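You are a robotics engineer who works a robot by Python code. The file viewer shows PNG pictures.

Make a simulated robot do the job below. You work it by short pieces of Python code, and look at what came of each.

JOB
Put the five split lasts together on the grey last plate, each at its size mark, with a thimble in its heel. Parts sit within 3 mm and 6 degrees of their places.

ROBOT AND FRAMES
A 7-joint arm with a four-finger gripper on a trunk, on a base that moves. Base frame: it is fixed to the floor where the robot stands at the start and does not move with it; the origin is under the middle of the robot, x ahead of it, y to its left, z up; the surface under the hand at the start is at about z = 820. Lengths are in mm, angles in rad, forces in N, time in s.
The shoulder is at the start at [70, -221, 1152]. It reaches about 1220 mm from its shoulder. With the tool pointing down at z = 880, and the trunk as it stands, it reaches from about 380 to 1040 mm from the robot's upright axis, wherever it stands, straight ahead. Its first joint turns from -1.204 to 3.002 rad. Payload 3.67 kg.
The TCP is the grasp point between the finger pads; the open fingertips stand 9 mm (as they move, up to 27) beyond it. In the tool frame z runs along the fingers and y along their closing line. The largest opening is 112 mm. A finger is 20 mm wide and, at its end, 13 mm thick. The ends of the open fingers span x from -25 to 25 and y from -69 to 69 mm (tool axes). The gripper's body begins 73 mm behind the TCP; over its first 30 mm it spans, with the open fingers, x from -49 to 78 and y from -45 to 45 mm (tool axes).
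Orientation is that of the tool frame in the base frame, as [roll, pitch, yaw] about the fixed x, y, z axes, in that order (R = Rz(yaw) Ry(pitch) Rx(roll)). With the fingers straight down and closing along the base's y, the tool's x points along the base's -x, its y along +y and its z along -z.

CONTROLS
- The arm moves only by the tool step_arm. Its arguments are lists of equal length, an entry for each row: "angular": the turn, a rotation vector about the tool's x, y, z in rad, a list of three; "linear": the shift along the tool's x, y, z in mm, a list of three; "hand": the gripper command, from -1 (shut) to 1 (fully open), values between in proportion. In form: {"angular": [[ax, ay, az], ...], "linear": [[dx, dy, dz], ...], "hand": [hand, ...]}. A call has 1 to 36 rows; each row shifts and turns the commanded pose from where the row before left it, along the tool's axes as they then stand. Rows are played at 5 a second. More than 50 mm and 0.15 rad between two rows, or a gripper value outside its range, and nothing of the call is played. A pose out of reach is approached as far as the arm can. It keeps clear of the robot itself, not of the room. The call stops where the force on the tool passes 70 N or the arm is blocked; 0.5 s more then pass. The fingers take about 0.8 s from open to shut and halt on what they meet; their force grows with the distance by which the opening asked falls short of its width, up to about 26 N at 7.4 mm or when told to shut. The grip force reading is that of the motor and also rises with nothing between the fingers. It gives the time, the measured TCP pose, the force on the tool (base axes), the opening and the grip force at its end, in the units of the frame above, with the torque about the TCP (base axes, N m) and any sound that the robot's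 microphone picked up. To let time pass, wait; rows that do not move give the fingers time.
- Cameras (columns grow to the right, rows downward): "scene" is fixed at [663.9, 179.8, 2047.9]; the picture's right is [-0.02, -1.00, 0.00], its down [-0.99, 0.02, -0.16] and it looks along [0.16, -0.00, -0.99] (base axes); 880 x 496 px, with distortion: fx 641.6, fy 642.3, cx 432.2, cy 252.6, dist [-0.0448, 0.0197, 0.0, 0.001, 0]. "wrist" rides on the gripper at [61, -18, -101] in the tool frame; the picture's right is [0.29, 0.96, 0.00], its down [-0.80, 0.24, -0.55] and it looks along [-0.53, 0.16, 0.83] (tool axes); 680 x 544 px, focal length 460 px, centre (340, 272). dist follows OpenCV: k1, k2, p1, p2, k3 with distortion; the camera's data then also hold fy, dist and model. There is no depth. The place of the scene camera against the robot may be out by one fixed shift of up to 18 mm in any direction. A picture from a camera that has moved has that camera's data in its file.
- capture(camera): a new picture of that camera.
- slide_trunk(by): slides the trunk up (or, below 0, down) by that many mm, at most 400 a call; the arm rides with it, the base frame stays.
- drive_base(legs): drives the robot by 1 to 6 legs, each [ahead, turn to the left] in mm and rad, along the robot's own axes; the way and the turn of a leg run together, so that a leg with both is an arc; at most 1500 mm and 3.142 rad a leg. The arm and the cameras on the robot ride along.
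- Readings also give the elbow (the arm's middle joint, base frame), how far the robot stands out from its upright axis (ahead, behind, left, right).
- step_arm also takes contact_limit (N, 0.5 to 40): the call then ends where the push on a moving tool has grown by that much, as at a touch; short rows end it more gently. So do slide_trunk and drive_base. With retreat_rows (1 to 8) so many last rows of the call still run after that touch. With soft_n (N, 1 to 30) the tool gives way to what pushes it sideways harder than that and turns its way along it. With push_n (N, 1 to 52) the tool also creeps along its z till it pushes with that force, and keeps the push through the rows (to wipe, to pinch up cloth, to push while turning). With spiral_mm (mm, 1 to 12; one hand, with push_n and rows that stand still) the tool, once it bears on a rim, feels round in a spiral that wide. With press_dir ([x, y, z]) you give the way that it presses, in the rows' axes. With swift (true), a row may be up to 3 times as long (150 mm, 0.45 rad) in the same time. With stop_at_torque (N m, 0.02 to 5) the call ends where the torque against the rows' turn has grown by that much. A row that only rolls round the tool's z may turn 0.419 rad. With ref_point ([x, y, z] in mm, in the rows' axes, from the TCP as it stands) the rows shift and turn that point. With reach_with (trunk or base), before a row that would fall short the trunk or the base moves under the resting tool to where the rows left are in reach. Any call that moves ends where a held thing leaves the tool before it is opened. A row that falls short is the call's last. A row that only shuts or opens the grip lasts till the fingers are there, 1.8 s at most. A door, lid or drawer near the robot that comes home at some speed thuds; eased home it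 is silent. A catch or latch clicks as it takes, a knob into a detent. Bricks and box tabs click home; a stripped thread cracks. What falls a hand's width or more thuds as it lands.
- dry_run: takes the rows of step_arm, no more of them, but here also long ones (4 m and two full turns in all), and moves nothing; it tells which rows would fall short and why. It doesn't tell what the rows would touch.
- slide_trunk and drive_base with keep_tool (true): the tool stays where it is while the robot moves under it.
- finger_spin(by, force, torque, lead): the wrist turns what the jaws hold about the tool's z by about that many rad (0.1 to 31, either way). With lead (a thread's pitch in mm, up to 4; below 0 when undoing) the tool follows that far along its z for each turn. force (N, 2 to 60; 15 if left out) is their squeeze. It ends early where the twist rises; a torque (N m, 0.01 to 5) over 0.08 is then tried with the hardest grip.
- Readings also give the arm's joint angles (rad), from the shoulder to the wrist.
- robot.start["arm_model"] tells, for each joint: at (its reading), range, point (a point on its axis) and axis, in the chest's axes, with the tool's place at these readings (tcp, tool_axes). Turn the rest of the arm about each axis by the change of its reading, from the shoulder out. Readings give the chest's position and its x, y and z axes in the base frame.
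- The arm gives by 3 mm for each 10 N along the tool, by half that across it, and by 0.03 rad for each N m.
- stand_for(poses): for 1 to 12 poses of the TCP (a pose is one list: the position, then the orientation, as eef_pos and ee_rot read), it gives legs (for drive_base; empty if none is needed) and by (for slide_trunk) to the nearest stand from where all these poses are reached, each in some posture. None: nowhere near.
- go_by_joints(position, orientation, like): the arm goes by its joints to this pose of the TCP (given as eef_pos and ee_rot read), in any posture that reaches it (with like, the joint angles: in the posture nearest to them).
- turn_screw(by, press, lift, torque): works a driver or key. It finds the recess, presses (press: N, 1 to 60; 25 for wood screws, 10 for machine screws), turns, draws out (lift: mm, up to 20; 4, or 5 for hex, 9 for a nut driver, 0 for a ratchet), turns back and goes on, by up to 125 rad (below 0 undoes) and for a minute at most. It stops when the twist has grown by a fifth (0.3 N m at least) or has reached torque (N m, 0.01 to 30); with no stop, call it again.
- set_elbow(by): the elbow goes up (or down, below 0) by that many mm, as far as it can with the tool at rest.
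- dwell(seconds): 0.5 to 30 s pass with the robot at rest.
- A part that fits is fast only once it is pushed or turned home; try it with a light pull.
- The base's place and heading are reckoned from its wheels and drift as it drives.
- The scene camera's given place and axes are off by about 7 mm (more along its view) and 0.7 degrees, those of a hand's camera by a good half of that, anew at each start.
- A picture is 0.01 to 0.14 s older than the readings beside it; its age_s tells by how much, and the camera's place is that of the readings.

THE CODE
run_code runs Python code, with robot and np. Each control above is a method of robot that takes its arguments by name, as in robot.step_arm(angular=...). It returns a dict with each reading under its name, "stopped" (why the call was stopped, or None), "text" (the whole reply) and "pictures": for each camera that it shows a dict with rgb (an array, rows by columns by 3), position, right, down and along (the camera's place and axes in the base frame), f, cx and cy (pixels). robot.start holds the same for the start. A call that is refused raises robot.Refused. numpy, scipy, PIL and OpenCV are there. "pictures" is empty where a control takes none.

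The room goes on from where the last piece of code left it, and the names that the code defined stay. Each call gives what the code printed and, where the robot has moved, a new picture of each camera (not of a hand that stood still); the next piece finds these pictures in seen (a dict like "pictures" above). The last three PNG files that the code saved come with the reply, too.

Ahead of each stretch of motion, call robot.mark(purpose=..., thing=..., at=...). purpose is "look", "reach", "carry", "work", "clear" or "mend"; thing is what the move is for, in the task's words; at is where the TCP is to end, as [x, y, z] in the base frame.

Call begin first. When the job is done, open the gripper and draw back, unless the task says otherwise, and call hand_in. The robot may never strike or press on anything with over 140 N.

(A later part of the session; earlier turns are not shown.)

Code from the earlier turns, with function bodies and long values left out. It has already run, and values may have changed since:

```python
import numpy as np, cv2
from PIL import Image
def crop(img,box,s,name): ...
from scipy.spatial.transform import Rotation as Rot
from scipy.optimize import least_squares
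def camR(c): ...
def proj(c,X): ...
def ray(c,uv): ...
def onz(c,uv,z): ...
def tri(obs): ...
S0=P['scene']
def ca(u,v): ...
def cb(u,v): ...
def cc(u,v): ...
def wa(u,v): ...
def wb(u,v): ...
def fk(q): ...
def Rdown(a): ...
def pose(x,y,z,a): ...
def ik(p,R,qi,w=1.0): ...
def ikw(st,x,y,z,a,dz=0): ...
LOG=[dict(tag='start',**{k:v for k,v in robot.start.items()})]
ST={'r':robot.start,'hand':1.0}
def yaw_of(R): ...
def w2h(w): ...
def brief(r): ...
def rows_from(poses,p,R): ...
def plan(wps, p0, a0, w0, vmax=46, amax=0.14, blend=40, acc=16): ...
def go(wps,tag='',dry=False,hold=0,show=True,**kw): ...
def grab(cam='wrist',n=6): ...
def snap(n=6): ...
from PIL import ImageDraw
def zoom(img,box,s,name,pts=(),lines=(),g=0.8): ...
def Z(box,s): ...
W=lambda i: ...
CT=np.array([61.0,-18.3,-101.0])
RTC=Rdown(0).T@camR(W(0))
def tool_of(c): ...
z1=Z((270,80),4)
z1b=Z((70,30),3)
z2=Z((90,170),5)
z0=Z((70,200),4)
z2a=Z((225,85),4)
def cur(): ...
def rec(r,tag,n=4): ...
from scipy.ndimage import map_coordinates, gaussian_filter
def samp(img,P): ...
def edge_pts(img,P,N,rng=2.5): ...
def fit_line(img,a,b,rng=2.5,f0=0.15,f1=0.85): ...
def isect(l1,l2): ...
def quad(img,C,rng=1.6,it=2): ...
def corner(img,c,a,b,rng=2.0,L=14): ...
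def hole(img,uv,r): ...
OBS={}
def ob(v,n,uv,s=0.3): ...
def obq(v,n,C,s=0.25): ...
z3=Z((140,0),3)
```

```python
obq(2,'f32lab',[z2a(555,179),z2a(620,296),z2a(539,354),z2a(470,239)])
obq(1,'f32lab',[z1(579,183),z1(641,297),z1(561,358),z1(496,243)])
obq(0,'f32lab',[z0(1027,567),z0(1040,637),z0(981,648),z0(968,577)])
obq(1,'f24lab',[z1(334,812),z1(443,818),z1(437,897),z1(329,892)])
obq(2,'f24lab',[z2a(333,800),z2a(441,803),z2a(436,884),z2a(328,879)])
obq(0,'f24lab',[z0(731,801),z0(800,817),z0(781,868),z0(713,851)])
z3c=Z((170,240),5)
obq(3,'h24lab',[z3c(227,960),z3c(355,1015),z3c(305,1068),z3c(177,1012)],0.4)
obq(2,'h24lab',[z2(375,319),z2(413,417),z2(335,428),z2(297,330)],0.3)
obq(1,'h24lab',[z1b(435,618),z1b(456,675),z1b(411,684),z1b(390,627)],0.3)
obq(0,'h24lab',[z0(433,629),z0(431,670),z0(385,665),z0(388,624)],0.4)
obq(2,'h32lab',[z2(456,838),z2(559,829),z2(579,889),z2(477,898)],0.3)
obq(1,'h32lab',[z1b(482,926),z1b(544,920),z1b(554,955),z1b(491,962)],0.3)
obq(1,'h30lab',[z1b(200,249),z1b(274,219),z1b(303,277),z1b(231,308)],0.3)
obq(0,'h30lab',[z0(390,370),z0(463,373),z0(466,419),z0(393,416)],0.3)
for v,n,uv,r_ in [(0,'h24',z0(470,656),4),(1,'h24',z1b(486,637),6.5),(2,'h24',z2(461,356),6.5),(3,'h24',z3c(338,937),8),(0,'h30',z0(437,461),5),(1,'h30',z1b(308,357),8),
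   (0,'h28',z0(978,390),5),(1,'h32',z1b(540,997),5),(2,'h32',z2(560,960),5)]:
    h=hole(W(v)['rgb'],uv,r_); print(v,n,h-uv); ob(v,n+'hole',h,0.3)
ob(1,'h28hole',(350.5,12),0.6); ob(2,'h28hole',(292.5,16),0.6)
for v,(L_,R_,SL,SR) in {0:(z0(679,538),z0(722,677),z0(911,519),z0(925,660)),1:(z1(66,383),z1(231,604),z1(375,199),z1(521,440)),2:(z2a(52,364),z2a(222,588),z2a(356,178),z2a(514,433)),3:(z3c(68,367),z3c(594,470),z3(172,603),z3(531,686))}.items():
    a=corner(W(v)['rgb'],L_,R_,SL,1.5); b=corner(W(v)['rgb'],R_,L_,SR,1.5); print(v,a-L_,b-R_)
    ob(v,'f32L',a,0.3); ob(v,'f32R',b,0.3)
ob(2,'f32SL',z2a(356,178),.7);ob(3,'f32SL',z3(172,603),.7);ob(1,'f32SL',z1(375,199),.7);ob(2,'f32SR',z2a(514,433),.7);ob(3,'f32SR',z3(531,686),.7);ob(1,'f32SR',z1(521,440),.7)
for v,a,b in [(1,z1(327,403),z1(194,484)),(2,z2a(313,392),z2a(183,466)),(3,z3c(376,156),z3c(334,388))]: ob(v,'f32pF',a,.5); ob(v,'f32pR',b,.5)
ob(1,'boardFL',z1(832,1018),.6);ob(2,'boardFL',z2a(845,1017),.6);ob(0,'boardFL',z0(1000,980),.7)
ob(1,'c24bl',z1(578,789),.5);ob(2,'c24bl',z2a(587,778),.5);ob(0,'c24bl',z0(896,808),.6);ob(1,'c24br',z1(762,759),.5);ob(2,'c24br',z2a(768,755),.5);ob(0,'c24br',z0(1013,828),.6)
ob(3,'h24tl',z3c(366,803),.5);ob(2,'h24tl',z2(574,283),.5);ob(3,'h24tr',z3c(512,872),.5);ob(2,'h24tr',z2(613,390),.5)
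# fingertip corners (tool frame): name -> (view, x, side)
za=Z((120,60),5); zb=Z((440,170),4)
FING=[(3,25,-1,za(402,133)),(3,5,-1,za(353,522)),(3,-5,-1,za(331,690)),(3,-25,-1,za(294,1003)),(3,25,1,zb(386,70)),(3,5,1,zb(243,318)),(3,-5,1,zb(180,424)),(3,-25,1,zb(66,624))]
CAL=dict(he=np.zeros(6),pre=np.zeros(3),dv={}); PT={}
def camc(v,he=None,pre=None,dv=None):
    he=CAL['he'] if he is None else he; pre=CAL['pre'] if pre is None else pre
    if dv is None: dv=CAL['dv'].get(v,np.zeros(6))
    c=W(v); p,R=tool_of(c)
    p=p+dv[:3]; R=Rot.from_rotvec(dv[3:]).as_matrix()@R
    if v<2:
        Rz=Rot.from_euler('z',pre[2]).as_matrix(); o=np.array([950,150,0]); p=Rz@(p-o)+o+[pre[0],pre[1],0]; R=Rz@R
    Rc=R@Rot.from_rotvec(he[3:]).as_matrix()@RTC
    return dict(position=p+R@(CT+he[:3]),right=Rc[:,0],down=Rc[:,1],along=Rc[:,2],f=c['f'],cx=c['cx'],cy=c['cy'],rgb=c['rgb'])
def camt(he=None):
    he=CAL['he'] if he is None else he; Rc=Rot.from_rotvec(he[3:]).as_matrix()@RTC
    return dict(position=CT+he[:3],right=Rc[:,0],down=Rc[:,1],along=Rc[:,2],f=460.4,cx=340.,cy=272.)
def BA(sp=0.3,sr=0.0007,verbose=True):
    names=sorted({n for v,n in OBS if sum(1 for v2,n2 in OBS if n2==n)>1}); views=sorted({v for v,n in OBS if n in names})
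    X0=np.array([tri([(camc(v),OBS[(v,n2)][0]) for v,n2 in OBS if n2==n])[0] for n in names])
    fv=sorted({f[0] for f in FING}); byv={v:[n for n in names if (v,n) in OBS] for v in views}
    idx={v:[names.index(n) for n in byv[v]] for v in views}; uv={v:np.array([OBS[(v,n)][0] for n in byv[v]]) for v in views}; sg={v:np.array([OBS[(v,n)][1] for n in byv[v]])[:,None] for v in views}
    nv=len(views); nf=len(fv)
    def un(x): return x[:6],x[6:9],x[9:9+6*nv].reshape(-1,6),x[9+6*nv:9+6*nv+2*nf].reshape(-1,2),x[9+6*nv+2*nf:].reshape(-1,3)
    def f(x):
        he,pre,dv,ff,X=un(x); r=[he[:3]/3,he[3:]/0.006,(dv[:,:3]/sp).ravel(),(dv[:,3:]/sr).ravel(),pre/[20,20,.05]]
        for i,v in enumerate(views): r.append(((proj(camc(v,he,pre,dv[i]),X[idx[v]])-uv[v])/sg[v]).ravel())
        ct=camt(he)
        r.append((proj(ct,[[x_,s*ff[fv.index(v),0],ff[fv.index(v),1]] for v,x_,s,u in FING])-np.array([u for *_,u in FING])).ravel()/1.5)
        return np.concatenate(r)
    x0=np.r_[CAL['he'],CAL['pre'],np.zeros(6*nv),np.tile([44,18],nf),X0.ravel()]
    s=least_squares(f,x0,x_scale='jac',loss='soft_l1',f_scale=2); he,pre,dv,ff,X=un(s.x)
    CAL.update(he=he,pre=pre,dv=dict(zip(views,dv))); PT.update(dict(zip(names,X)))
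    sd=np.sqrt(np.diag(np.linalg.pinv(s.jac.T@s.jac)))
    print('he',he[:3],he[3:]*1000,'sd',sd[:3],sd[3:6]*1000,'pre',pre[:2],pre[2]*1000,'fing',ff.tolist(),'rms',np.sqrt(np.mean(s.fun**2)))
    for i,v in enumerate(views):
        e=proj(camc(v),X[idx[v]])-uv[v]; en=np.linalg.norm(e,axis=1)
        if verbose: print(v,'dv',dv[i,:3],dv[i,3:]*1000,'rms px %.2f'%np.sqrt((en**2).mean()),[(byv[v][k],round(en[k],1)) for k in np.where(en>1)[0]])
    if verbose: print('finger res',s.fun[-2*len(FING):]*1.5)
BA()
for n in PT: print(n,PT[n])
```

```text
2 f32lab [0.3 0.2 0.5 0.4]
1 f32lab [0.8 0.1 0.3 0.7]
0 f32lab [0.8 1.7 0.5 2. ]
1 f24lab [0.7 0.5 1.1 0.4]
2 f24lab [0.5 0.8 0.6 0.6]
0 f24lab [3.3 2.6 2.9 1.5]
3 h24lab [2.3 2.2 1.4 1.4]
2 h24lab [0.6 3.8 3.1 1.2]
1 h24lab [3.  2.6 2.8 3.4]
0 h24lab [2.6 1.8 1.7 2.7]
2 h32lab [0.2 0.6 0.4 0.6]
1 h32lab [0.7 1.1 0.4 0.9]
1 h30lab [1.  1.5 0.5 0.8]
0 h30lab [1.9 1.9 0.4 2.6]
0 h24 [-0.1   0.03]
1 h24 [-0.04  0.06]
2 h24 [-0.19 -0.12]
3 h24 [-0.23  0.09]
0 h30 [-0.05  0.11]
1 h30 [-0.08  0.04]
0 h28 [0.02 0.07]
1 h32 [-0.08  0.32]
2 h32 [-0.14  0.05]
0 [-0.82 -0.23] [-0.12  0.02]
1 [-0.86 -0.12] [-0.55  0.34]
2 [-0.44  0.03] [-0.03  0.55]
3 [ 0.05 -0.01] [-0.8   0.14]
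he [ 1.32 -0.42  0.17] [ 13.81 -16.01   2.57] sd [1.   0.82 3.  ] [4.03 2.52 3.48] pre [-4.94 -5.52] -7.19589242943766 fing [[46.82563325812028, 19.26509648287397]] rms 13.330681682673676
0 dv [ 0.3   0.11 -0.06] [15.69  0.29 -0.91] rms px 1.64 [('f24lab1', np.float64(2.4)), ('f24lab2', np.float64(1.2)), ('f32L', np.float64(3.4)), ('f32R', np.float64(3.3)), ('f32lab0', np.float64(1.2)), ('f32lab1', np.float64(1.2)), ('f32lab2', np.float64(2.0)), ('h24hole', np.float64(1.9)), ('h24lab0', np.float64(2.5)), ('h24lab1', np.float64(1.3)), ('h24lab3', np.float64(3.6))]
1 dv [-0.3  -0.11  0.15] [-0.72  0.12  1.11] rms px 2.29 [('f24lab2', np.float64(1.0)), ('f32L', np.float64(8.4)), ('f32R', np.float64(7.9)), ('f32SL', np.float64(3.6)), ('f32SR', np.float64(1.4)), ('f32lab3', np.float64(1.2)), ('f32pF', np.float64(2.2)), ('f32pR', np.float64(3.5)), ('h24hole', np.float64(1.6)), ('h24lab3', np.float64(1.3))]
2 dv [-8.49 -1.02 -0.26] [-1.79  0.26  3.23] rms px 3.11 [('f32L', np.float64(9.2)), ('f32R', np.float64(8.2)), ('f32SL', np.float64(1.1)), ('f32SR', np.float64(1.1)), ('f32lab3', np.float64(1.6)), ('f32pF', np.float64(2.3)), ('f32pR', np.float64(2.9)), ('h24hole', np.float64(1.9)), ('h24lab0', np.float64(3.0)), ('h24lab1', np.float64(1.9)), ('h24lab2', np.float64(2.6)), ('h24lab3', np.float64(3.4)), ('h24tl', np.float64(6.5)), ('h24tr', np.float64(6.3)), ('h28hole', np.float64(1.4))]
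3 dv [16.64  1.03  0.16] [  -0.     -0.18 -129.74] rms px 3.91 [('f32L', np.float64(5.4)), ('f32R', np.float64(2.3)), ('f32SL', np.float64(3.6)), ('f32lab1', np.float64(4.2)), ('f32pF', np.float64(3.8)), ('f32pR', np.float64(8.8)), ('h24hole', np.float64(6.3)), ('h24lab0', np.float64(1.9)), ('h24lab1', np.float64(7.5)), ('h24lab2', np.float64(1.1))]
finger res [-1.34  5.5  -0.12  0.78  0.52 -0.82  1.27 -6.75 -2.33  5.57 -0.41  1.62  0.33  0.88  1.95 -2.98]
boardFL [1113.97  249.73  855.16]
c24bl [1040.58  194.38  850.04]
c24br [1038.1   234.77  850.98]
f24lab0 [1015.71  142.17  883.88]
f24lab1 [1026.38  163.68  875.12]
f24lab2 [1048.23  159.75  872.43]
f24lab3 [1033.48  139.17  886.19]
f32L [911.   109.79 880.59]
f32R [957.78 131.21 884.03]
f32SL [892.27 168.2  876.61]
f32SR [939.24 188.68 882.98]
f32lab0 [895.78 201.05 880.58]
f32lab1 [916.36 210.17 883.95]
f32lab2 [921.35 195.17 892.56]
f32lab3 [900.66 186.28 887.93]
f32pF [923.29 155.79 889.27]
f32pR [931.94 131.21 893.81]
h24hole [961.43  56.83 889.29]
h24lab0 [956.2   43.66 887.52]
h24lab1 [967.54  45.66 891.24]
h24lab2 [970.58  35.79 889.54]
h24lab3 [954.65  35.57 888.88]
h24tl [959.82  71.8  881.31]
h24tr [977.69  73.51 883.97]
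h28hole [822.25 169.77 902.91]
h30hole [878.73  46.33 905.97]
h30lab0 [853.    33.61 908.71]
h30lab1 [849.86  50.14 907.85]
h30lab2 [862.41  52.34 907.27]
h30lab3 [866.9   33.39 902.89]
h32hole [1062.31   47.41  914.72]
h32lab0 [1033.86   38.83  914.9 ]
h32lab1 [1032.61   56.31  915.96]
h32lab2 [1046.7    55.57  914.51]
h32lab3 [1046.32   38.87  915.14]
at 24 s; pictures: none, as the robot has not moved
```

```python
def green(img):
    a=img.astype(float); g=np.clip(a[...,1]-np.maximum(a[...,0],a[...,2]),-0,None)
    return np.repeat(g[...,None],3,2)
def ratio(img):
    a=img.astype(float); return np.repeat((a[...,0]*0+0)[...,None],3,2)
MAN={(3,'f32lab'):[z3(290,447),z3(463,492),z3(433,621),z3(264,577)],(2,'f32lab'):[z2a(555,179),z2a(620,296),z2a(539,354),z2a(470,239)],
(1,'f32lab'):[z1(579,183),z1(641,297),z1(561,358),z1(496,243)],(0,'f32lab'):[z0(1027,567),z0(1040,637),z0(981,648),z0(968,577)],
(1,'f24lab'):[z1(334,812),z1(443,818),z1(437,897),z1(329,892)],(2,'f24lab'):[z2a(333,800),z2a(441,803),z2a(436,884),z2a(328,879)],(0,'f24lab'):[z0(731,801),z0(800,817),z0(781,868),z0(713,851)],
(3,'h24lab'):[z3c(227,960),z3c(355,1015),z3c(305,1068),z3c(177,1012)],(2,'h24lab'):[z2(375,319),z2(413,417),z2(335,428),z2(297,330)],(1,'h24lab'):[z1b(435,618),z1b(456,675),z1b(411,684),z1b(390,627)],(0,'h24lab'):[z0(433,629),z0(431,670),z0(385,665),z0(388,624)],
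(2,'h32lab'):[z2(456,838),z2(559,829),z2(579,889),z2(477,898)],(1,'h32lab'):[z1b(482,926),z1b(544,920),z1b(554,955),z1b(491,962)],(1,'h30lab'):[z1b(200,249),z1b(274,219),z1b(303,277),z1b(231,308)],(0,'h30lab'):[z0(390,370),z0(463,373),z0(466,419),z0(393,416)]}
for (v,n),C in MAN.items():
    for i in range(4): ob(v,n+str(i),C[i],0.45)
for (v,n) in [(3,'f32lab'),(2,'f32lab'),(1,'f32lab'),(2,'h32lab')]: obq(v,n,MAN[(v,n)])
def lm(f,x,nrob0,it=25,c=2.5):
    lam=1e-4
    def cost(r): return (r[:nrob0]**2).sum()+(c*c*np.log1p((r[nrob0:]/c)**2)).sum()
    r=f(x)
    for k in range(it):
        w=np.ones(len(r)); w[nrob0:]=1/np.sqrt(1+(r[nrob0:]/c)**2)
        J=np.array([(f(x+1e-5*e)-r)/1e-5 for e in np.eye(len(x))]).T*w[:,None]; H=J.T@J; g=J.T@(r*w)
        for t in range(8):
            dx=-np.linalg.solve(H+lam*np.diag(np.diag(H)+1e-9),g); r2=f(x+dx)
            if cost(r2)<cost(r): break
            lam*=10
        else: break
        d=cost(r)-cost(r2); x=x+dx; r=r2; lam=max(lam/10,1e-9)
        if d<1e-2: break
    return x,r,H
def BA(sp=0.3,sr=0.0007,verbose=True):
    names=sorted({n for v,n in OBS if sum(1 for v2,n2 in OBS if n2==n)>1}); views=sorted({v for v,n in OBS if n in names})
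    X0=np.array([tri([(camc(v),OBS[(v,n2)][0]) for v,n2 in OBS if n2==n])[0] for n in names])
    fv=sorted({f[0] for f in FING}); byv={v:[n for n in names if (v,n) in OBS] for v in views}
    idx={v:[names.index(n) for n in byv[v]] for v in views}; uv={v:np.array([OBS[(v,n)][0] for n in byv[v]]) for v in views}; sg={v:np.array([OBS[(v,n)][1] for n in byv[v]])[:,None] for v in views}
    nv=len(views); nf=len(fv)
    def un(x): return x[:6],x[6:9],x[11:11+6*nv].reshape(-1,6),x[11+6*nv:11+6*nv+2*nf].reshape(-1,2),x[11+6*nv+2*nf:].reshape(-1,3)
    def f(x):
        he,pre,dv,ff,X=un(x); r=[he[:3]/3,he[3:]/0.006,(dv[:,:3]/sp).ravel(),(dv[:,3:]/sr).ravel(),pre/[20,20,.05],x[9:11]/1.0]
        for i,v in enumerate(views): r.append(((proj(camc(v,he,pre,dv[i]),X[idx[v]])-uv[v])/sg[v]).ravel())
        ct=camt(he)
        r.append((proj(ct,[[x_+np.sign(x_)*(x[9] if abs(x_)>10 else x[10]),s*ff[fv.index(v),0],ff[fv.index(v),1]] for v,x_,s,u in FING])-np.array([u for *_,u in FING])).ravel()/1.5)
        return np.concatenate(r)
    x0=np.r_[CAL['he'],CAL['pre'],0,0,np.zeros(6*nv),np.tile([44,18],nf),X0.ravel()]
    x,r,H=lm(f,x0,11+6*nv); he,pre,dv,ff,X=un(x)
    CAL.update(he=he,pre=pre,dv=dict(zip(views,dv))); PT.update(dict(zip(names,X)))
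    sd=np.sqrt(np.diag(np.linalg.inv(H)))
    print('he',he[:3],he[3:]*1000,'sd',sd[:3],sd[3:6]*1000,'pre',pre[:2],pre[2]*1000,'fing',ff.round(2).tolist(),x[9:11],'rms',np.sqrt(np.mean(r**2)))
    for i,v in enumerate(views):
        e=proj(camc(v),X[idx[v]])-uv[v]; en=np.linalg.norm(e,axis=1)
        if verbose: print(v,'dv',dv[i,:3],dv[i,3:]*1000,'rms px %.2f'%np.sqrt((en**2).mean()),[(byv[v][k],float(round(en[k],1))) for k in np.where(en>1)[0]])
    if verbose: print('finger res',r[-2*len(FING):]*1.5)
CAL.update(he=np.zeros(6),pre=np.array([3,-6.5,-0.007]),dv={})
for n in ['f32L','f32R','f32lab0','h24hole','h24tl']: print(n,*tri([(camc(v),OBS[(v,n2)][0]) for v,n2 in OBS if n2==n]))
BA()
for n in PT: print(n,PT[n])
```

```text
3 f32lab [0.4 0.1 0.2 0.5]
2 f32lab [0.3 0.2 0.5 0.4]
1 f32lab [0.8 0.1 0.3 0.7]
2 h32lab [0.2 0.6 0.4 0.6]
f32L [918.17 112.03 877.45] [np.float64(5.934713894645548), np.float64(6.272661654359535), np.float64(7.708913642131068), np.float64(9.334551594595505)]
f32R [966.32 133.28 878.01] [np.float64(5.273214185771945), np.float64(6.74294559281666), np.float64(7.907855058970678), np.float64(10.40145747610179)]
f32lab0 [892.49 204.09 891.05] [np.float64(8.904044957837645), np.float64(8.09698999433535), np.float64(6.624440378776295), np.float64(7.051524433272172)]
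h24hole [971.76  59.54 879.65] [np.float64(0.7992882207630646), np.float64(1.1658417482143302), np.float64(1.332798535711593), np.float64(2.3304406459695244)]
h24tl [961.51  82.02 881.38] [np.float64(1.7198611711378724), np.float64(1.7198611711376584)]
he [-8.52  0.84  0.12] [4.82 2.63 0.14] sd [0.86 0.61 3.  ] [2.96 1.8  1.97] pre [ 3.56 -5.16] -5.6058275673461475 fing [[40.94, 4.96]] [-1.76 -0.45] rms 43.73216424744331
0 dv [0.28 0.   0.44] [-0.36 -1.16  0.58] rms px 0.63 [('f32lab1', 1.6), ('f32lab3', 1.6)]
1 dv [-0.28 -0.   -0.52] [ 0.06  0.63 -0.62] rms px 1.92 [('f32SL', 10.9)]
2 dv [-0.41  0.47  0.38] [0.29 0.2  0.63] rms px 0.35 []
3 dv [ 0.41 -0.46 -0.29] [ 0.44 -0.13 -0.47] rms px 50.45 [('f32L', 54.9), ('f32R', 54.2), ('f32SL', 37.8), ('f32SR', 68.4), ('f32lab0', 79.6), ('f32lab1', 77.7), ('f32lab2', 77.2), ('f32lab3', 77.2), ('f32pF', 61.4), ('f32pR', 56.0)]
finger res [-0.1  -1.27 -0.18  0.18  0.02  0.26 -0.18 -1.38 -0.47 -0.33 -0.62  0.51 -0.35  1.11 -0.22  0.75]
boardFL [1150.72  258.74  826.41]
c24bl [1065.84  198.94  829.52]
c24br [1065.24  241.74  828.35]
f24lab0 [1044.74  143.29  857.74]
f24lab1 [1053.34  166.35  851.81]
f24lab2 [1067.67  163.31  861.92]
f24lab3 [1058.97  140.39  867.22]
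f32L [937.41 107.52 860.5 ]
f32R [990.32 129.77 857.84]
f32SL [892.52 176.57 925.93]
f32SR [965.33 192.26 853.94]
f32lab0 [913.31 205.31 866.08]
f32lab1 [935.24 214.95 868.05]
f32lab2 [943.07 199.28 871.14]
f32lab3 [920.11 189.39 871.74]
f32pF [945.79 156.76 869.1 ]
f32pR [957.76 129.56 868.74]
h24hole [972.91  60.66 887.29]
h24lab0 [965.42  49.87 887.48]
h24lab1 [982.26  50.1  887.1 ]
h24lab2 [983.26  37.54 886.8 ]
h24lab3 [966.11  37.77 887.35]
h24tl [963.06  81.69 887.94]
h24tr [981.42  82.19 887.57]
h28hole [836.81 171.99 894.8 ]
h30hole [893.93  47.22 899.  ]
h30lab0 [868.76  33.43 898.86]
h30lab1 [865.76  50.16 897.47]
h30lab2 [877.26  52.95 900.34]
h30lab3 [880.85  35.94 900.95]
h32hole [1082.51   47.15  902.32]
h32lab0 [1050.     40.7   906.79]
h32lab1 [1046.48   59.81  911.18]
h32lab2 [1065.17   56.34  904.13]
h32lab3 [1072.43   34.25  895.62]
at 24 s; pictures: none, as the robot has not moved
```

```python
for k in [k for k in OBS if k[0]==3 and k[1].startswith('f32')]: OBS[(3,'b'+k[1])]=OBS.pop(k)
za3=Z((140,0),3)
ob(3,'f24lab0',za3(864,1102),.6); ob(3,'f24lab1',za3(966,1056),.6); ob(3,'f24lab3',za3(917,1178),.6)
CAL.update(he=np.zeros(6),pre=np.array([3,-6.5,-0.007]),dv={})
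BA()
for n in PT: print(n,PT[n])
S3=grab('scene',4)
a=zoom(S0['rgb'],(385,100,565,305),3,None); b=zoom(S3['rgb'],(385,100,565,305),3,None)
im=Image.new('RGB',(1080,615)); im.paste(a,(0,0)); im.paste(b,(540,0)); im.save('a.png')
```

```text
he [-3.94 -1.52  0.02] [-3.03 -5.14 -1.03] sd [1.09 0.76 3.  ] [3.24 1.86 1.97] pre [ 3.57 -5.74] -8.307160442683534 fing [[43.9, 11.79]] [-0.12 -0.13] rms 0.5969477139028178
0 dv [0.01 0.03 0.03] [0.06 0.03 0.16] rms px 0.57 [('f24lab1', 2.0)]
1 dv [-0.01 -0.04 -0.35] [ 0.06  0.4  -0.11] rms px 0.37 [('f32SL', 1.5)]
2 dv [-0.05  0.06  0.35] [-0.07 -0.45  0.03] rms px 0.41 [('f32SL', 1.5)]
3 dv [ 0.05 -0.06 -0.03] [-0.04  0.   -0.01] rms px 0.34 []
finger res [-0.05 -0.77 -0.1   0.64  0.12  0.65 -0.02 -1.25  0.04 -0.11 -0.31  0.28 -0.11  0.66 -0.08 -0.15]
boardFL [1149.85  259.51  830.44]
c24bl [1064.91  199.72  832.42]
c24br [1063.94  242.44  831.95]
f24lab0 [1045.37  143.73  857.52]
f24lab1 [1047.72  167.27  860.94]
f24lab2 [1066.58  163.93  864.46]
f24lab3 [1061.13  140.69  865.68]
f32L [936.47 108.08 860.75]
f32R [988.4  130.55 860.96]
f32SL [909.68 171.05 863.46]
f32SR [966.1  193.08 851.43]
f32lab0 [911.2  205.75 870.  ]
f32lab1 [932.18 215.13 874.23]
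f32lab2 [940.54 199.69 875.59]
f32lab3 [919.41 190.12 870.88]
f32pF [946.56 156.97 865.35]
f32pR [959.5  129.02 863.28]
h24hole [972.11  60.65 887.08]
h24lab0 [964.43  49.9  887.42]
h24lab1 [981.52  50.03 887.02]
h24lab2 [982.42  37.51 886.92]
h24lab3 [965.04  37.83 887.42]
h24tl [962.37  81.43 886.93]
h24tr [981.09  81.84 886.59]
h28hole [835.09 172.66 896.01]
h30hole [892.2   47.6  899.27]
h30lab0 [866.99  33.82 898.79]
h30lab1 [863.99  50.63 897.56]
h30lab2 [875.48  53.39 900.56]
h30lab3 [879.09  36.3  901.01]
h32hole [1083.44   46.25  902.  ]
h32lab0 [1050.33   39.88  906.4 ]
h32lab1 [1046.52   59.26  911.11]
h32lab2 [1065.65   55.66  903.94]
h32lab3 [1073.4    33.21  895.  ]
at 24 s; pictures: a.png
```

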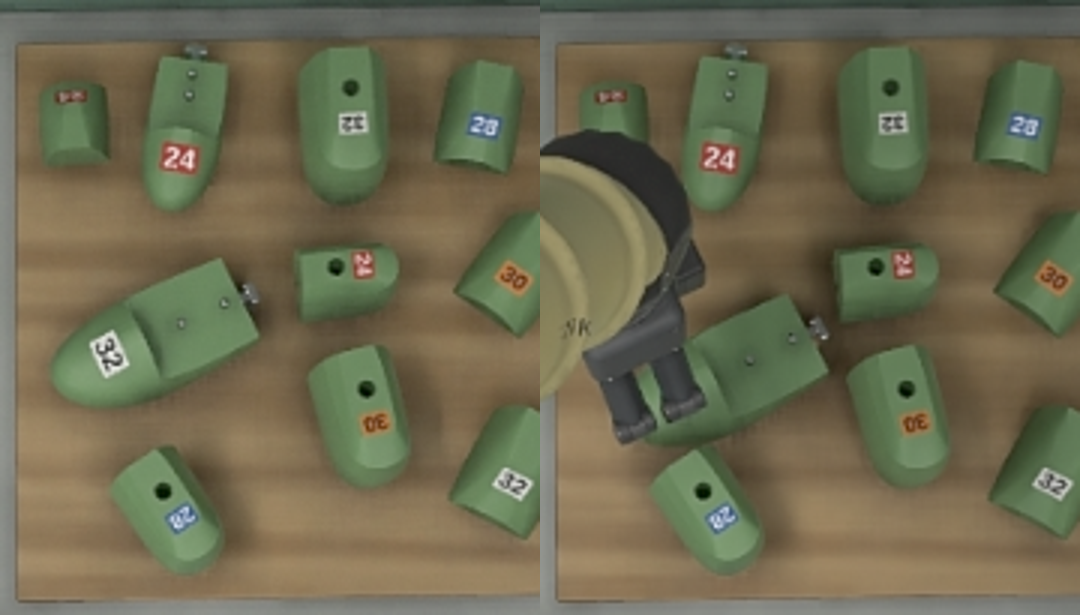

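```python
zoom(W(2)['rgb'],(60,55,160,275),5,'a.png',g=0.6)
zoom(W(2)['rgb'],(480,200,680,400),4,'b.png',g=0.6)
zoom(W(3)['rgb'],(0,0,360,200),4,'c.png',g=0.7)
```

```text
at 24 s; pictures: a.png, b.png, c.png
```

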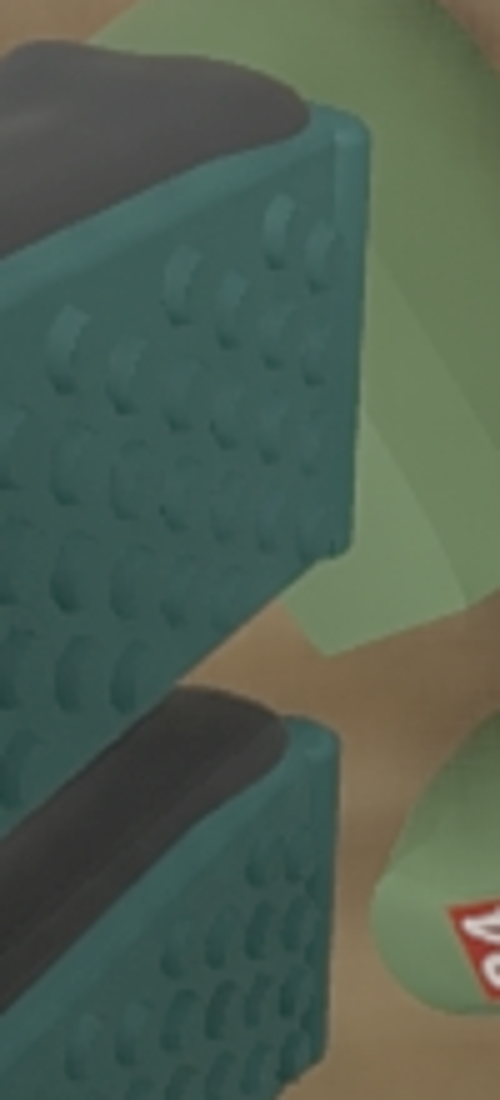

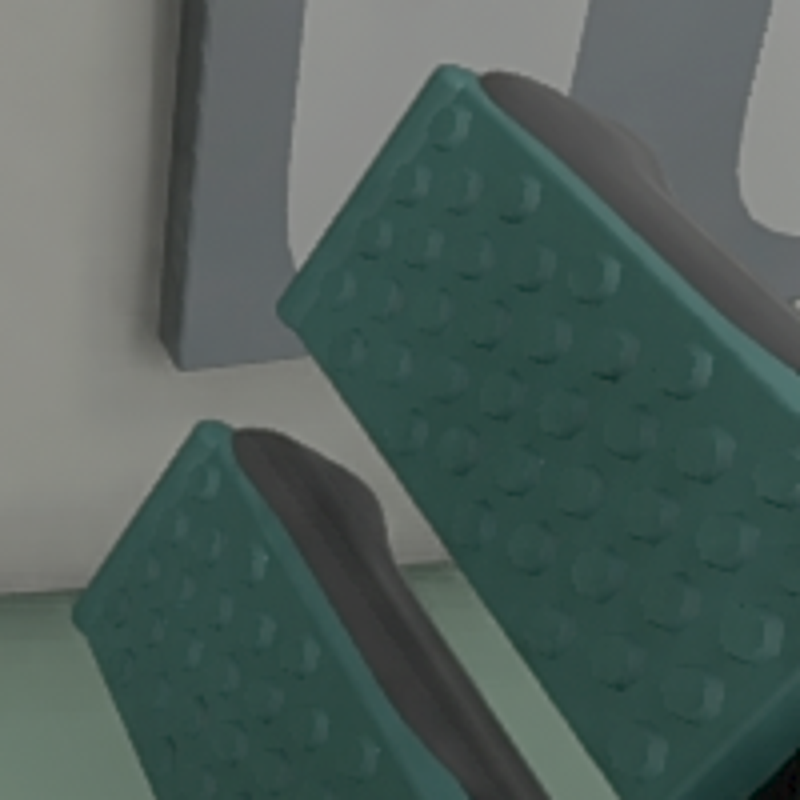

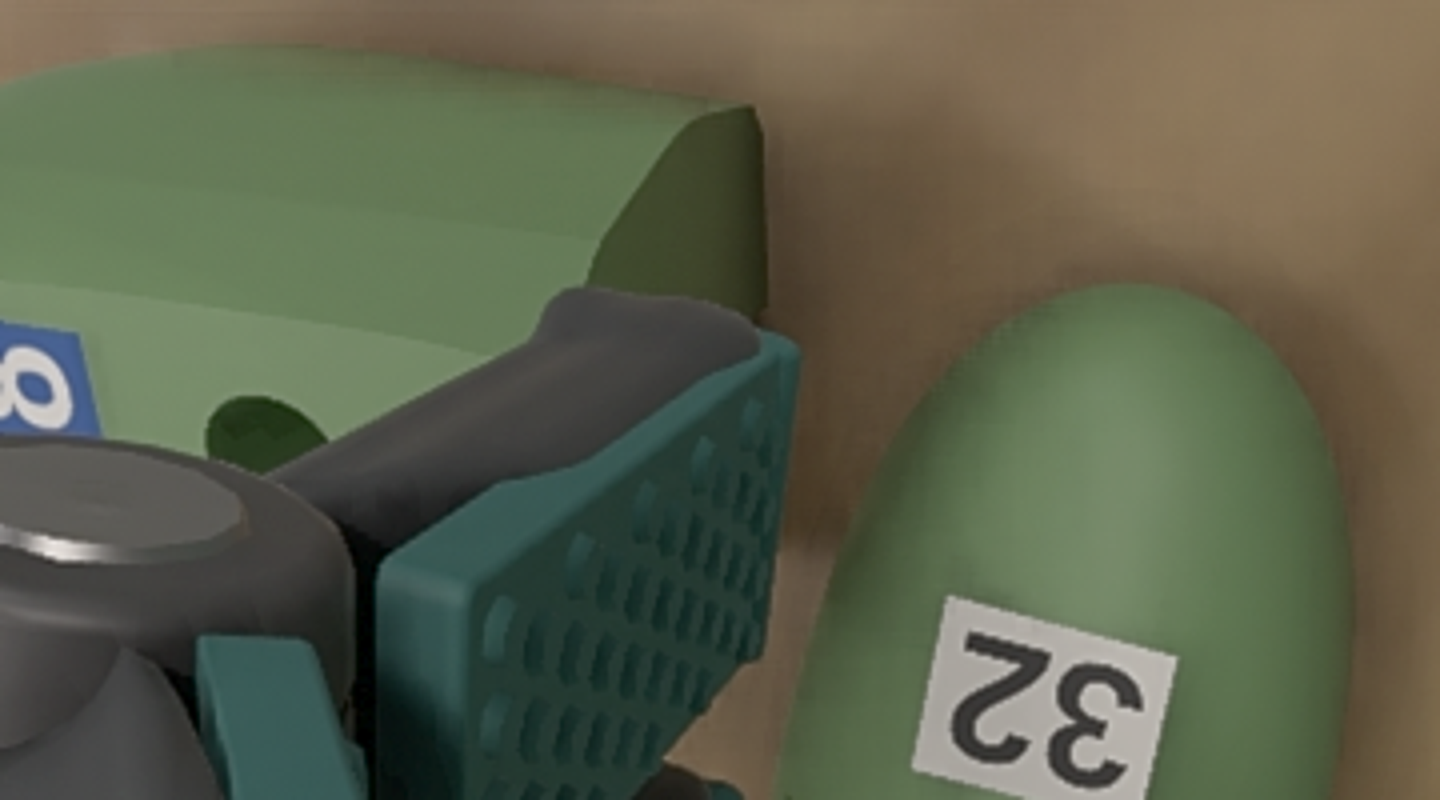

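```python
za=Z((60,55),5); zb=Z((480,200),4)
FING+=[(2,25,-1,za(372,126)),(2,5,-1,za(352,551)),(2,-5,-1,za(341,731)),(2,-25,-1,za(326,1064)),(2,25,1,zb(445,61)),(2,5,1,zb(274,309)),(2,-5,1,zb(204,418)),(2,-25,1,zb(70,614))]
ob(2,'plateFR',zb(183,372),.6); ob(0,'plateFR',wb(62,628),.7)
BA()
SA=grab('scene',1)
Ss=[np.array(Image.open('pics/%03d_scene.png'%i).convert('RGB')).astype(float) for i in (0,1,3)]
S0a=dict(S0); S0a['rgb']=np.round(np.mean(Ss,0)).astype(np.uint8)
zoom(S0a['rgb'],(280,130,420,310),6,'a.png')
zoom(W(2)['rgb'],(510,0,680,230),5,'b.png')
zoom(W(1)['rgb'],(560,0,680,230),5,'c.png')
```

```text
he [-3.93 -1.59  0.02] [-3.18 -4.98 -0.96] sd [1.07 0.73 3.  ] [2.96 1.81 1.69] pre [ 3.57 -5.74] -8.433244717299791 fing [[55.57, 2.67], [43.94, 11.89]] [-0.17 -0.14] rms 0.5813001432568534
0 dv [0.02 0.04 0.03] [0.06 0.04 0.15] rms px 0.56 [('f24lab1', 2.0)]
1 dv [-0.02 -0.05 -0.35] [ 0.04  0.4  -0.09] rms px 0.37 [('f32SL', 1.5)]
2 dv [-0.05  0.06  0.36] [-0.05 -0.46  0.02] rms px 0.41 [('f32SL', 1.5)]
3 dv [ 0.05 -0.06 -0.04] [-0.04  0.01 -0.  ] rms px 0.35 []
finger res [ 0.06 -0.51  0.03  0.69  0.26  0.6   0.12 -1.41  0.12  0.08 -0.14  0.3   0.11  0.6   0.2  -0.31 -0.19 -1.07 -0.33  0.59  0.13  0.88  0.02 -0.77 -0.4  -0.29
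  0.1   0.45 -0.49  0.06  0.04  0.04]
at 24 s; pictures: a.png, b.png, c.png
```

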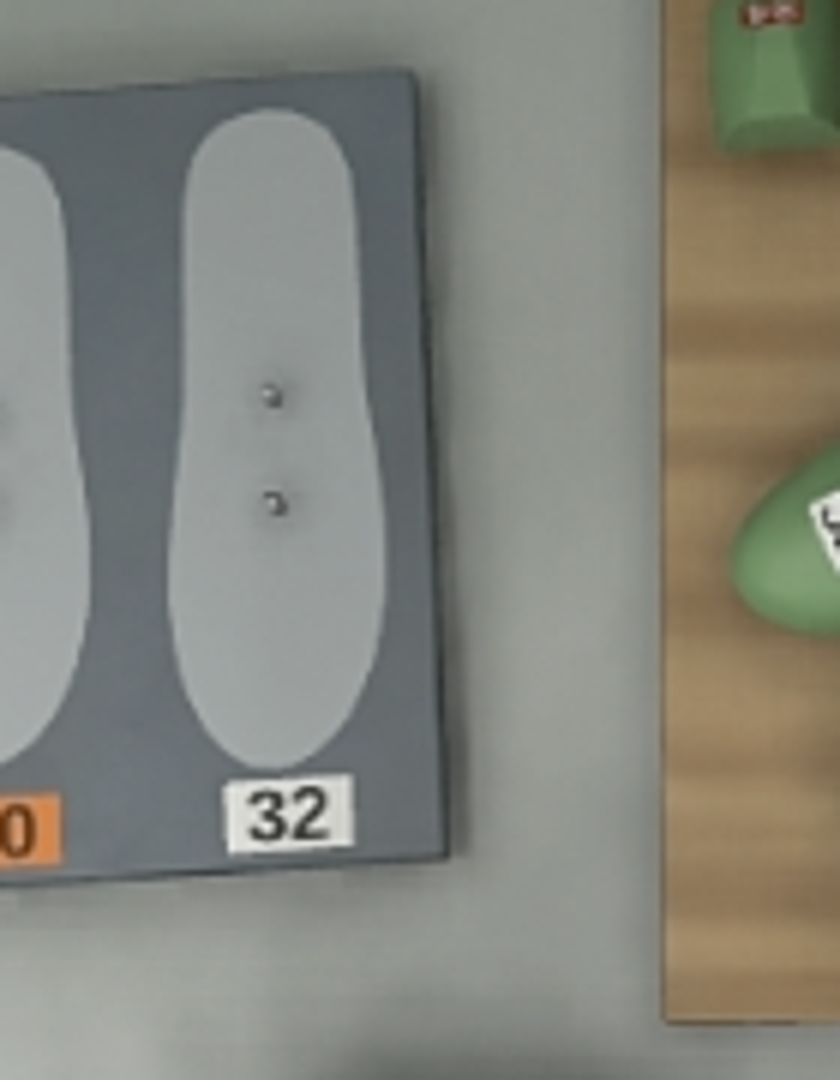

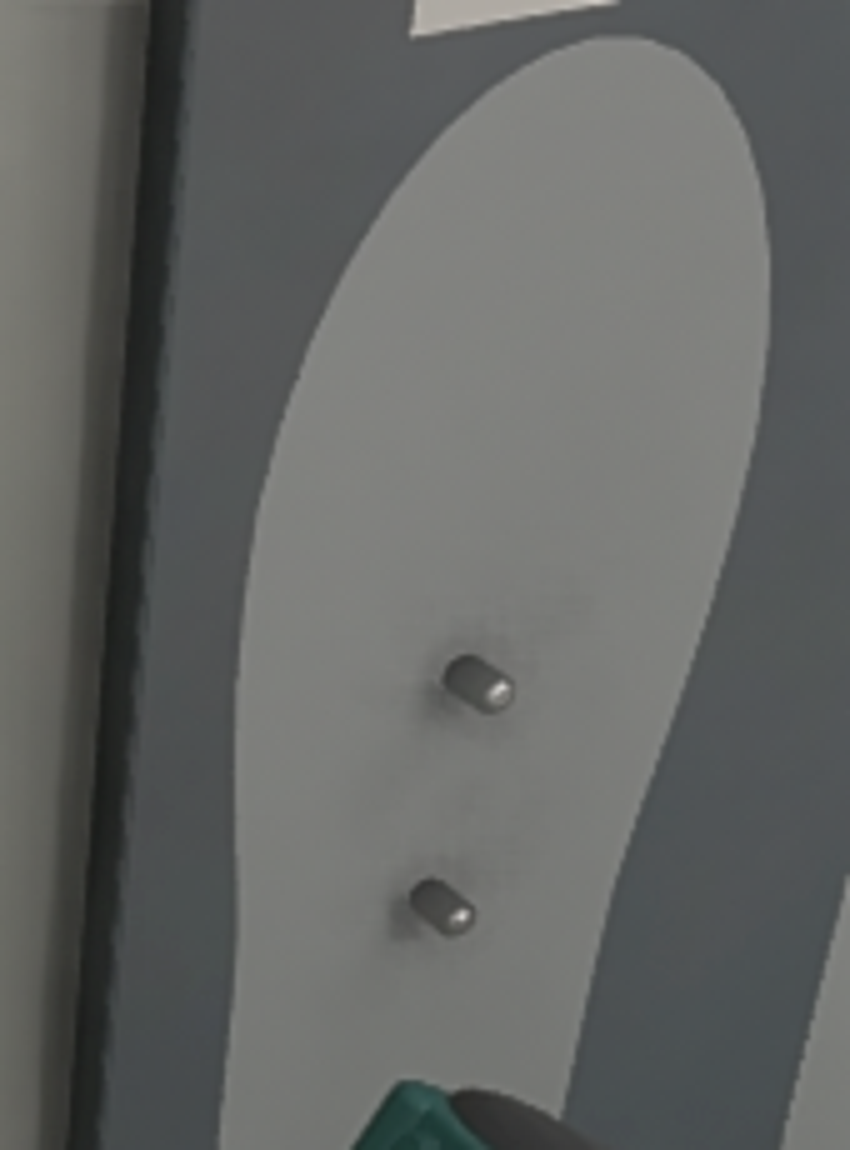

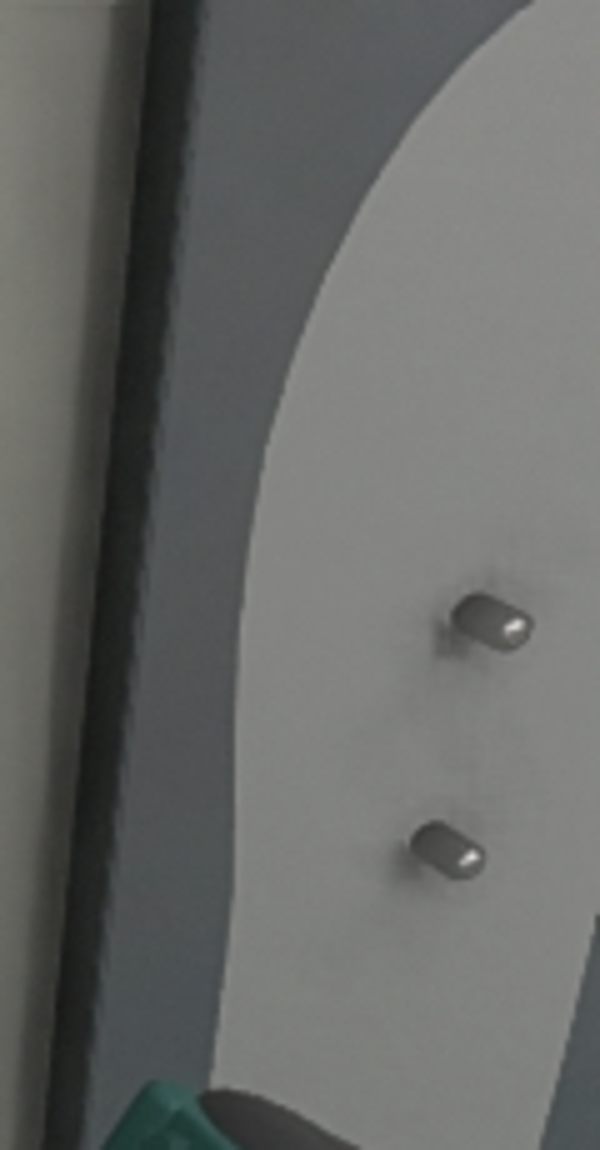

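```python
zb=Z((510,0),5); zc=Z((560,0),5)
ob(2,'p32F',zb(499,693),.4);ob(2,'p32R',zb(460,917),.4);ob(1,'p32F',zc(517,630),.4);ob(1,'p32R',zc(471,861),.4)
wb2=Z((370,280),4); ob(0,'p32F',wb2(349,410),.5); ob(0,'p32R',wb2(304,484),.5)
ob(2,'p32Fb',zb(467,678),.6);ob(2,'p32Rb',zb(432,900),.6);ob(1,'p32Fb',zc(477,617),.6);ob(1,'p32Rb',zc(434,843),.6);ob(0,'p32Fb',wb2(341,386),.6); ob(0,'p32Rb',wb2(299,460),.6)
ob(2,'lab32c',zb(411,37),.4); ob(0,'lab32c',wb2(396,167),.5)
BA(verbose=False)
for n in ['p32F','p32R','p32Fb','p32Rb','plateFR','lab32c','boardFL']: print(n,PT[n])
sa=Z((385,100),6); sb=Z((555,100),6); sc_=Z((100,130),5); sd_=Z((280,130),6)
SO={'h24hole':hole(S0a['rgb'],sa(672,534),2.8),'h30hole':hole(S0a['rgb'],sa(733,778),2.8),'h28hole':hole(S0a['rgb'],sa(326,983),2.8),'h32hole':hole(S0a['rgb'],sa(702,175),2.8),
'f32L':sa(518,673),'f32R':sa(443,516),'boardFL':sa(34,89),'p32F':sd_(271,501),'p32R':sd_(269,393),'plateFR':sd_(412,70),'lab32c':sd_(352,774),'c24bl':sa(220,322),'c24br':sa(93,333),'f32pF':sa(362,647),'f32pR':sa(449,606)}
def scam(x):
    R=Rot.from_rotvec(x[3:]).as_matrix()@camR(S0); c=dict(S0a); c.update(position=S0['position']+x[:3],right=R[:,0],down=R[:,1],along=R[:,2]); return c
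def resect():
    global SC
    ns=list(SO); f=lambda x:np.r_[x[:3]/15,x[3:]/0.015,((proj(scam(x),[PT[n] for n in ns])-np.array([SO[n] for n in ns]))/0.4).ravel()]
    x,r,H=lm(f,np.zeros(6),6); SC=scam(x); print(x[:3],x[3:]*1000); print(dict(zip(ns,(r[6:].reshape(-1,2)*0.4).round(1).tolist())))
resect()
def ortho(c,o,a,z,xr,yr,s=5):
    # picture: down = +along (toe->heel), right = +lateral(tool y)
    xs=np.arange(xr[0],xr[1],1/s); ys=np.arange(yr[0],yr[1],1/s); XX,YY=np.meshgrid(xs,ys,indexing='ij')
    Pw=np.c_[o[0]+XX.ravel()*np.cos(a)-YY.ravel()*np.sin(a),o[1]+XX.ravel()*np.sin(a)+YY.ravel()*np.cos(a),np.full(XX.size,z)]
    uv=proj(c,Pw).reshape(*XX.shape,2).astype(np.float32)
    return cv2.remap(c['rgb'],uv[...,0],uv[...,1],cv2.INTER_CUBIC),xs,ys
print(onz(SC,[sc_(68,135),sc_(1245,60),sc_(1272,712),sc_(53,786)],PT['p32Fb'][2]))
```

```text
he [-4.07 -1.47  0.02] [-2.57 -4.66 -0.81] sd [1.03 0.69 3.  ] [2.75 1.54 1.68] pre [ 3.6  -5.71] -8.234850178963239 fing [[55.46, 2.52], [43.86, 11.72]] [-0.21 -0.15] rms 0.5609702023842221
p32F [945.72 384.86 854.19]
p32R [980.87 385.14 855.14]
p32Fb [947.38 385.94 842.47]
p32Rb [983.5  387.06 842.32]
plateFR [1093.49  342.85  839.38]
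lab32c [859.4  363.43 841.26]
boardFL [1150.26  259.45  829.72]
[-13.86  -6.31  -8.75] [ 14.37 -12.91 -10.56]
{'h24hole': [-0.0, 0.4], 'h30hole': [-0.2, 0.1], 'h28hole': [-0.2, -0.1], 'h32hole': [0.4, 0.1], 'f32L': [0.3, 0.2], 'f32R': [-0.2, 0.1], 'boardFL': [-0.2, -0.2], 'p32F': [0.7, 0.1], 'p32R': [0.8, 0.1], 'plateFR': [-0.3, -0.1], 'lab32c': [-0.2, 0.0], 'c24bl': [-0.1, 0.2], 'c24br': [-0.6, -0.3], 'f32pF': [0.2, -0.4], 'f32pR': [0.2, -0.5]}
[[1080.26  811.5   842.47]
 [1091.38  341.07  842.47]
 [ 832.51  333.08  842.47]
 [ 819.88  802.24  842.47]]
at 24 s; pictures: none, as the robot has not moved
```

```python
from skimage import measure
```

```text
Traceback (most recent call last):
  File "code23", line 2, in <module>
    from skimage import measure
ModuleNotFoundError: No module named 'skimage'
at 24 s; pictures: none, as the robot has not moved
```

```python
ZP=842.0; AP=0.029
o=PT['p32Rb'][:2]
im,xs,ys=ortho(SC,o,AP,ZP,(-160,120),(-60,440),4)
g=gaussian_filter(im[...,1].astype(float),1.5); bg=cv2.morphologyEx(g.astype(np.float32),cv2.MORPH_OPEN,np.ones((1,1)))
out=[]
for k,sz in enumerate([32,30,28,26,24]):
    y0=k*90; j0,j1=np.searchsorted(ys,[y0-43,y0+43]); G=g[:,j0:j1]
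    hi=np.median(G[(xs>-100)&(xs<40)][:,140:200]); lo=np.median(np.r_[G[(xs>-100)&(xs<40)][:,:15].ravel(),G[(xs>-100)&(xs<40)][:,-15:].ravel()])
    m=(G>(hi+lo)/2).astype(np.uint8); m[xs<-126]=0; m[xs>104]=0
    cs,_=cv2.findContours(m,cv2.RETR_EXTERNAL,cv2.CHAIN_APPROX_NONE); c=max(cs,key=len)[:,0]; X_=xs[c[:,1]]; Y_=ys[j0+c[:,0]]
    print(sz,'x',X_.min(),X_.max(),'L',X_.max()-X_.min(),'W',Y_.max()-Y_.min(),'heel centre y',Y_[(X_>X_.max()-60)&(X_<X_.max()-20)].mean().round(2))
Image.fromarray(im).resize((1500,840)).save('a.png')
pp=[(1128,418),(1126,327),(887,424),(883,345),(647,431),(646,364),(407,436),(406,383),(170,442),(171,402)]
Xp=onz(SC,[sc_(*p) for p in pp],850); Rm=Rot.from_euler('z',AP).as_matrix()[:2,:2]; print((Xp[:,:2]-o)@Rm)
im2,xs2,ys2=ortho(camc(2),o,AP,ZP,(-135,50),(-45,45),5)
g=gaussian_filter(im2[...,1].astype(float),1.5); m=(g>(np.median(g[200:400,200:250])+np.median(g[200:400,20:35]))/2).astype(np.uint8); m[:20]=0
cs,_=cv2.findContours(m,cv2.RETR_EXTERNAL,cv2.CHAIN_APPROX_NONE); c=max(cs,key=len)[:,0]; OX=xs2[c[:,1]]; OY=ys2[c[:,0]]
print('toe',OX.min(),OY[OX<OX.min()+0.5].mean())
for x in np.arange(-120,30,10): k=np.abs(OX-x)<0.11; print(x,OY[k].min().round(1),OY[k].max().round(1),(OY[k].max()-OY[k].min()).round(1))
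Image.fromarray(im2).save('b.png')
```

```text
32 x -121.5 96.75 L 218.25 W 70.25 heel centre y 0.32
30 x -115.0 90.5 L 205.5 W 66.25 heel centre y 93.64
28 x -108.75 84.25 L 193.0 W 62.0 heel centre y 187.0
26 x -101.75 78.5 L 180.25 W 57.5 heel centre y 280.59
24 x -95.25 72.25 L 167.5 W 53.75 heel centre y 374.11
[[-36.75   0.1 ]
 [ -0.79  -0.24]
 [-32.94  92.94]
 [ -1.59  93.95]
 [-29.48 186.  ]
 [ -2.89 186.3 ]
 [-25.17 279.78]
 [ -4.07 280.39]
 [-21.28 373.17]
 [ -5.35 373.16]]
toe -121.0000000000008 3.3000000000006864
-120 -3.0 9.6 12.6
-110 -17.2 22.6 39.8
-100 -24.0 28.6 52.6
-90 -28.4 32.0 60.4
-80 -31.4 34.0 65.4
-70 -33.2 35.0 68.2
-60 -34.2 35.2 69.4
-50 -34.4 34.8 69.2
-40 -34.2 34.0 68.2
-30 -33.4 32.8 66.2
-20 -32.4 31.2 63.6
-10 -31.0 30.0 61.0
0 -30.0 28.6 58.6
10 -29.4 28.0 57.4
20 -29.4 27.8 57.2
at 24 s; pictures: a.png, b.png
```

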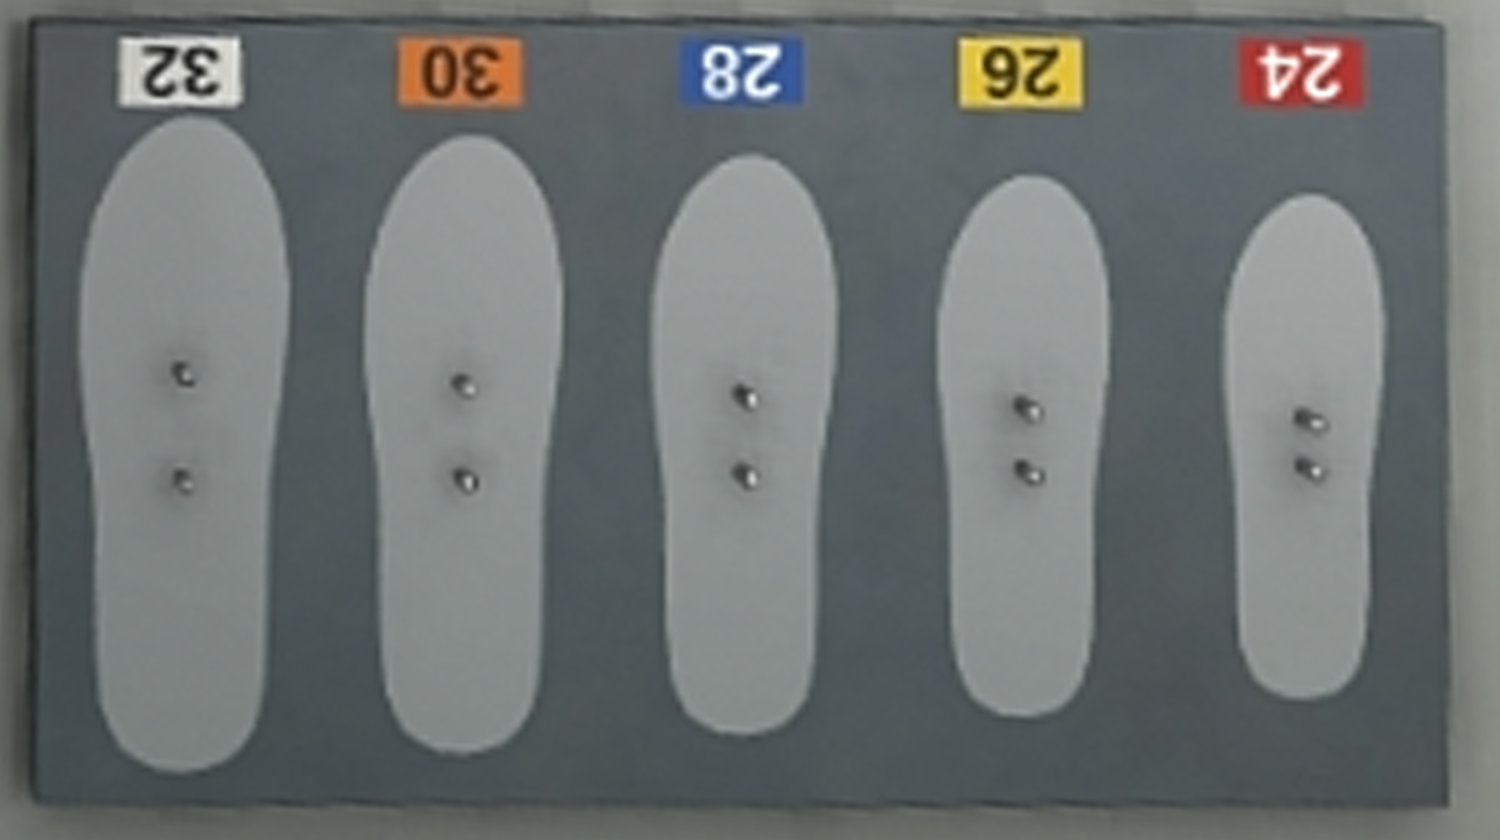

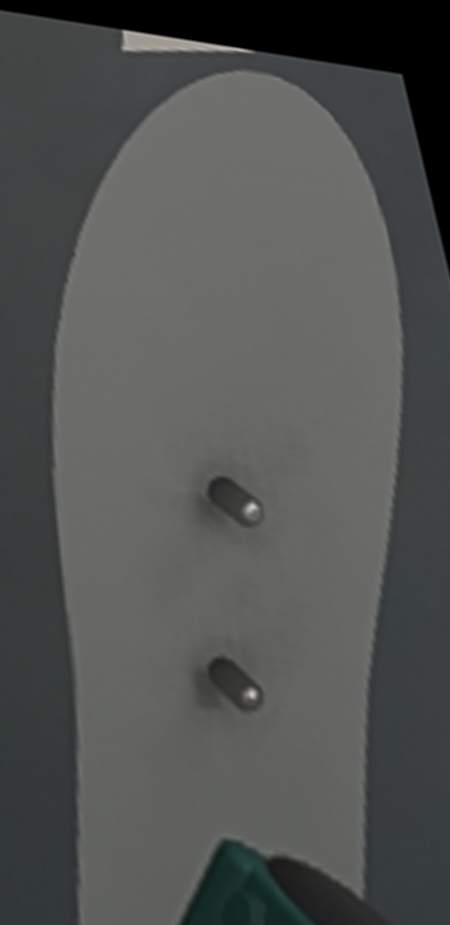

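```python
c3=camc(3); ZT=861.0
L_,R_=onz(c3,[OBS[(3,'bf32L')][0],OBS[(3,'bf32R')][0]],ZT); d=R_-L_; a=np.arctan2(d[1],d[0])-np.pi/2; o3=(L_+R_)/2; print(o3,a,np.linalg.norm(d))
Rm=Rot.from_euler('z',a).as_matrix()[:2,:2]; loc=lambda X:(np.atleast_2d(X)[:,:2]-o3[:2])@Rm
print('step',loc(onz(c3,[OBS[(3,'bf32SL')][0],OBS[(3,'bf32SR')][0]],ZT)))
# forepart's own geometry: combine old and new pose
Lo,Ro=PT['f32L'],PT['f32R']; d=Ro-Lo; ao=np.arctan2(d[1],d[0])-np.pi/2; oo=(Lo+Ro)/2; print(oo,ao,np.linalg.norm(d))
def cam_in(c,o,a):
    R=Rot.from_euler('z',a).as_matrix(); c2=dict(c); c2.update(position=R.T@(c['position']-o),right=R.T@c['right'],down=R.T@c['down'],along=R.T@c['along']); return c2
cs={v:cam_in(camc(v),oo,ao) for v in (0,1,2)}; cs[3]=cam_in(c3,o3,a)
for n in ['f32L','f32R','f32SL','f32SR','f32pF','f32pR','f32lab0','f32lab1','f32lab2','f32lab3']:
    print(n,*tri([(cs[v],OBS[(v,('b' if v==3 else '')+n)][0]) for v in cs if (v,('b' if v==3 else '')+n) in OBS])[:1])
print([cs[v]['position'] for v in cs])
ims=[]
for v in (1,2,3):
    im,xs,ys=ortho(cs[v],(0,0),0,-20,(-145,20),(-45,45),5); im=Image.fromarray(im); dr=ImageDraw.Draw(im)
    for x,y in zip(OX[::6],OY[::6]): dr.point(((y+0.7+45)*5,(x-10+145)*5),fill=(255,255,0))
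    ims.append(np.array(im))
Image.fromarray(np.hstack(ims)).save('a.png')
```

```text
[938.8 102.6 861. ] -1.1347819240849963 56.57625223147998
step [[-67.99 -27.01]
 [-68.16  28.65]]
[962.46 119.16 860.58] -1.1629568516392914 56.63459497247908
f32L [  0.02 -28.31  -0.05]
f32R [ 0.02 28.32  0.03]
f32SL [-67.98 -27.15  -0.19]
f32SR [-67.74  28.85  -0.69]
f32pF [-41.39  -0.4    7.48]
f32pR [-11.61  -0.35   7.52]
f32lab0 [-99.62 -12.17   8.  ]
f32lab1 [-100.03   11.63   11.18]
f32lab2 [-82.57  11.82  14.54]
f32lab3 [-82.25 -12.28  11.52]
[array([-158.16, -364.55,  397.42]), array([-107.71, -118.47,  329.13]), array([-135.05, -103.35,  329.3 ]), array([-171.69,   13.02,  190.85])]
at 24 s; pictures: a.png
```

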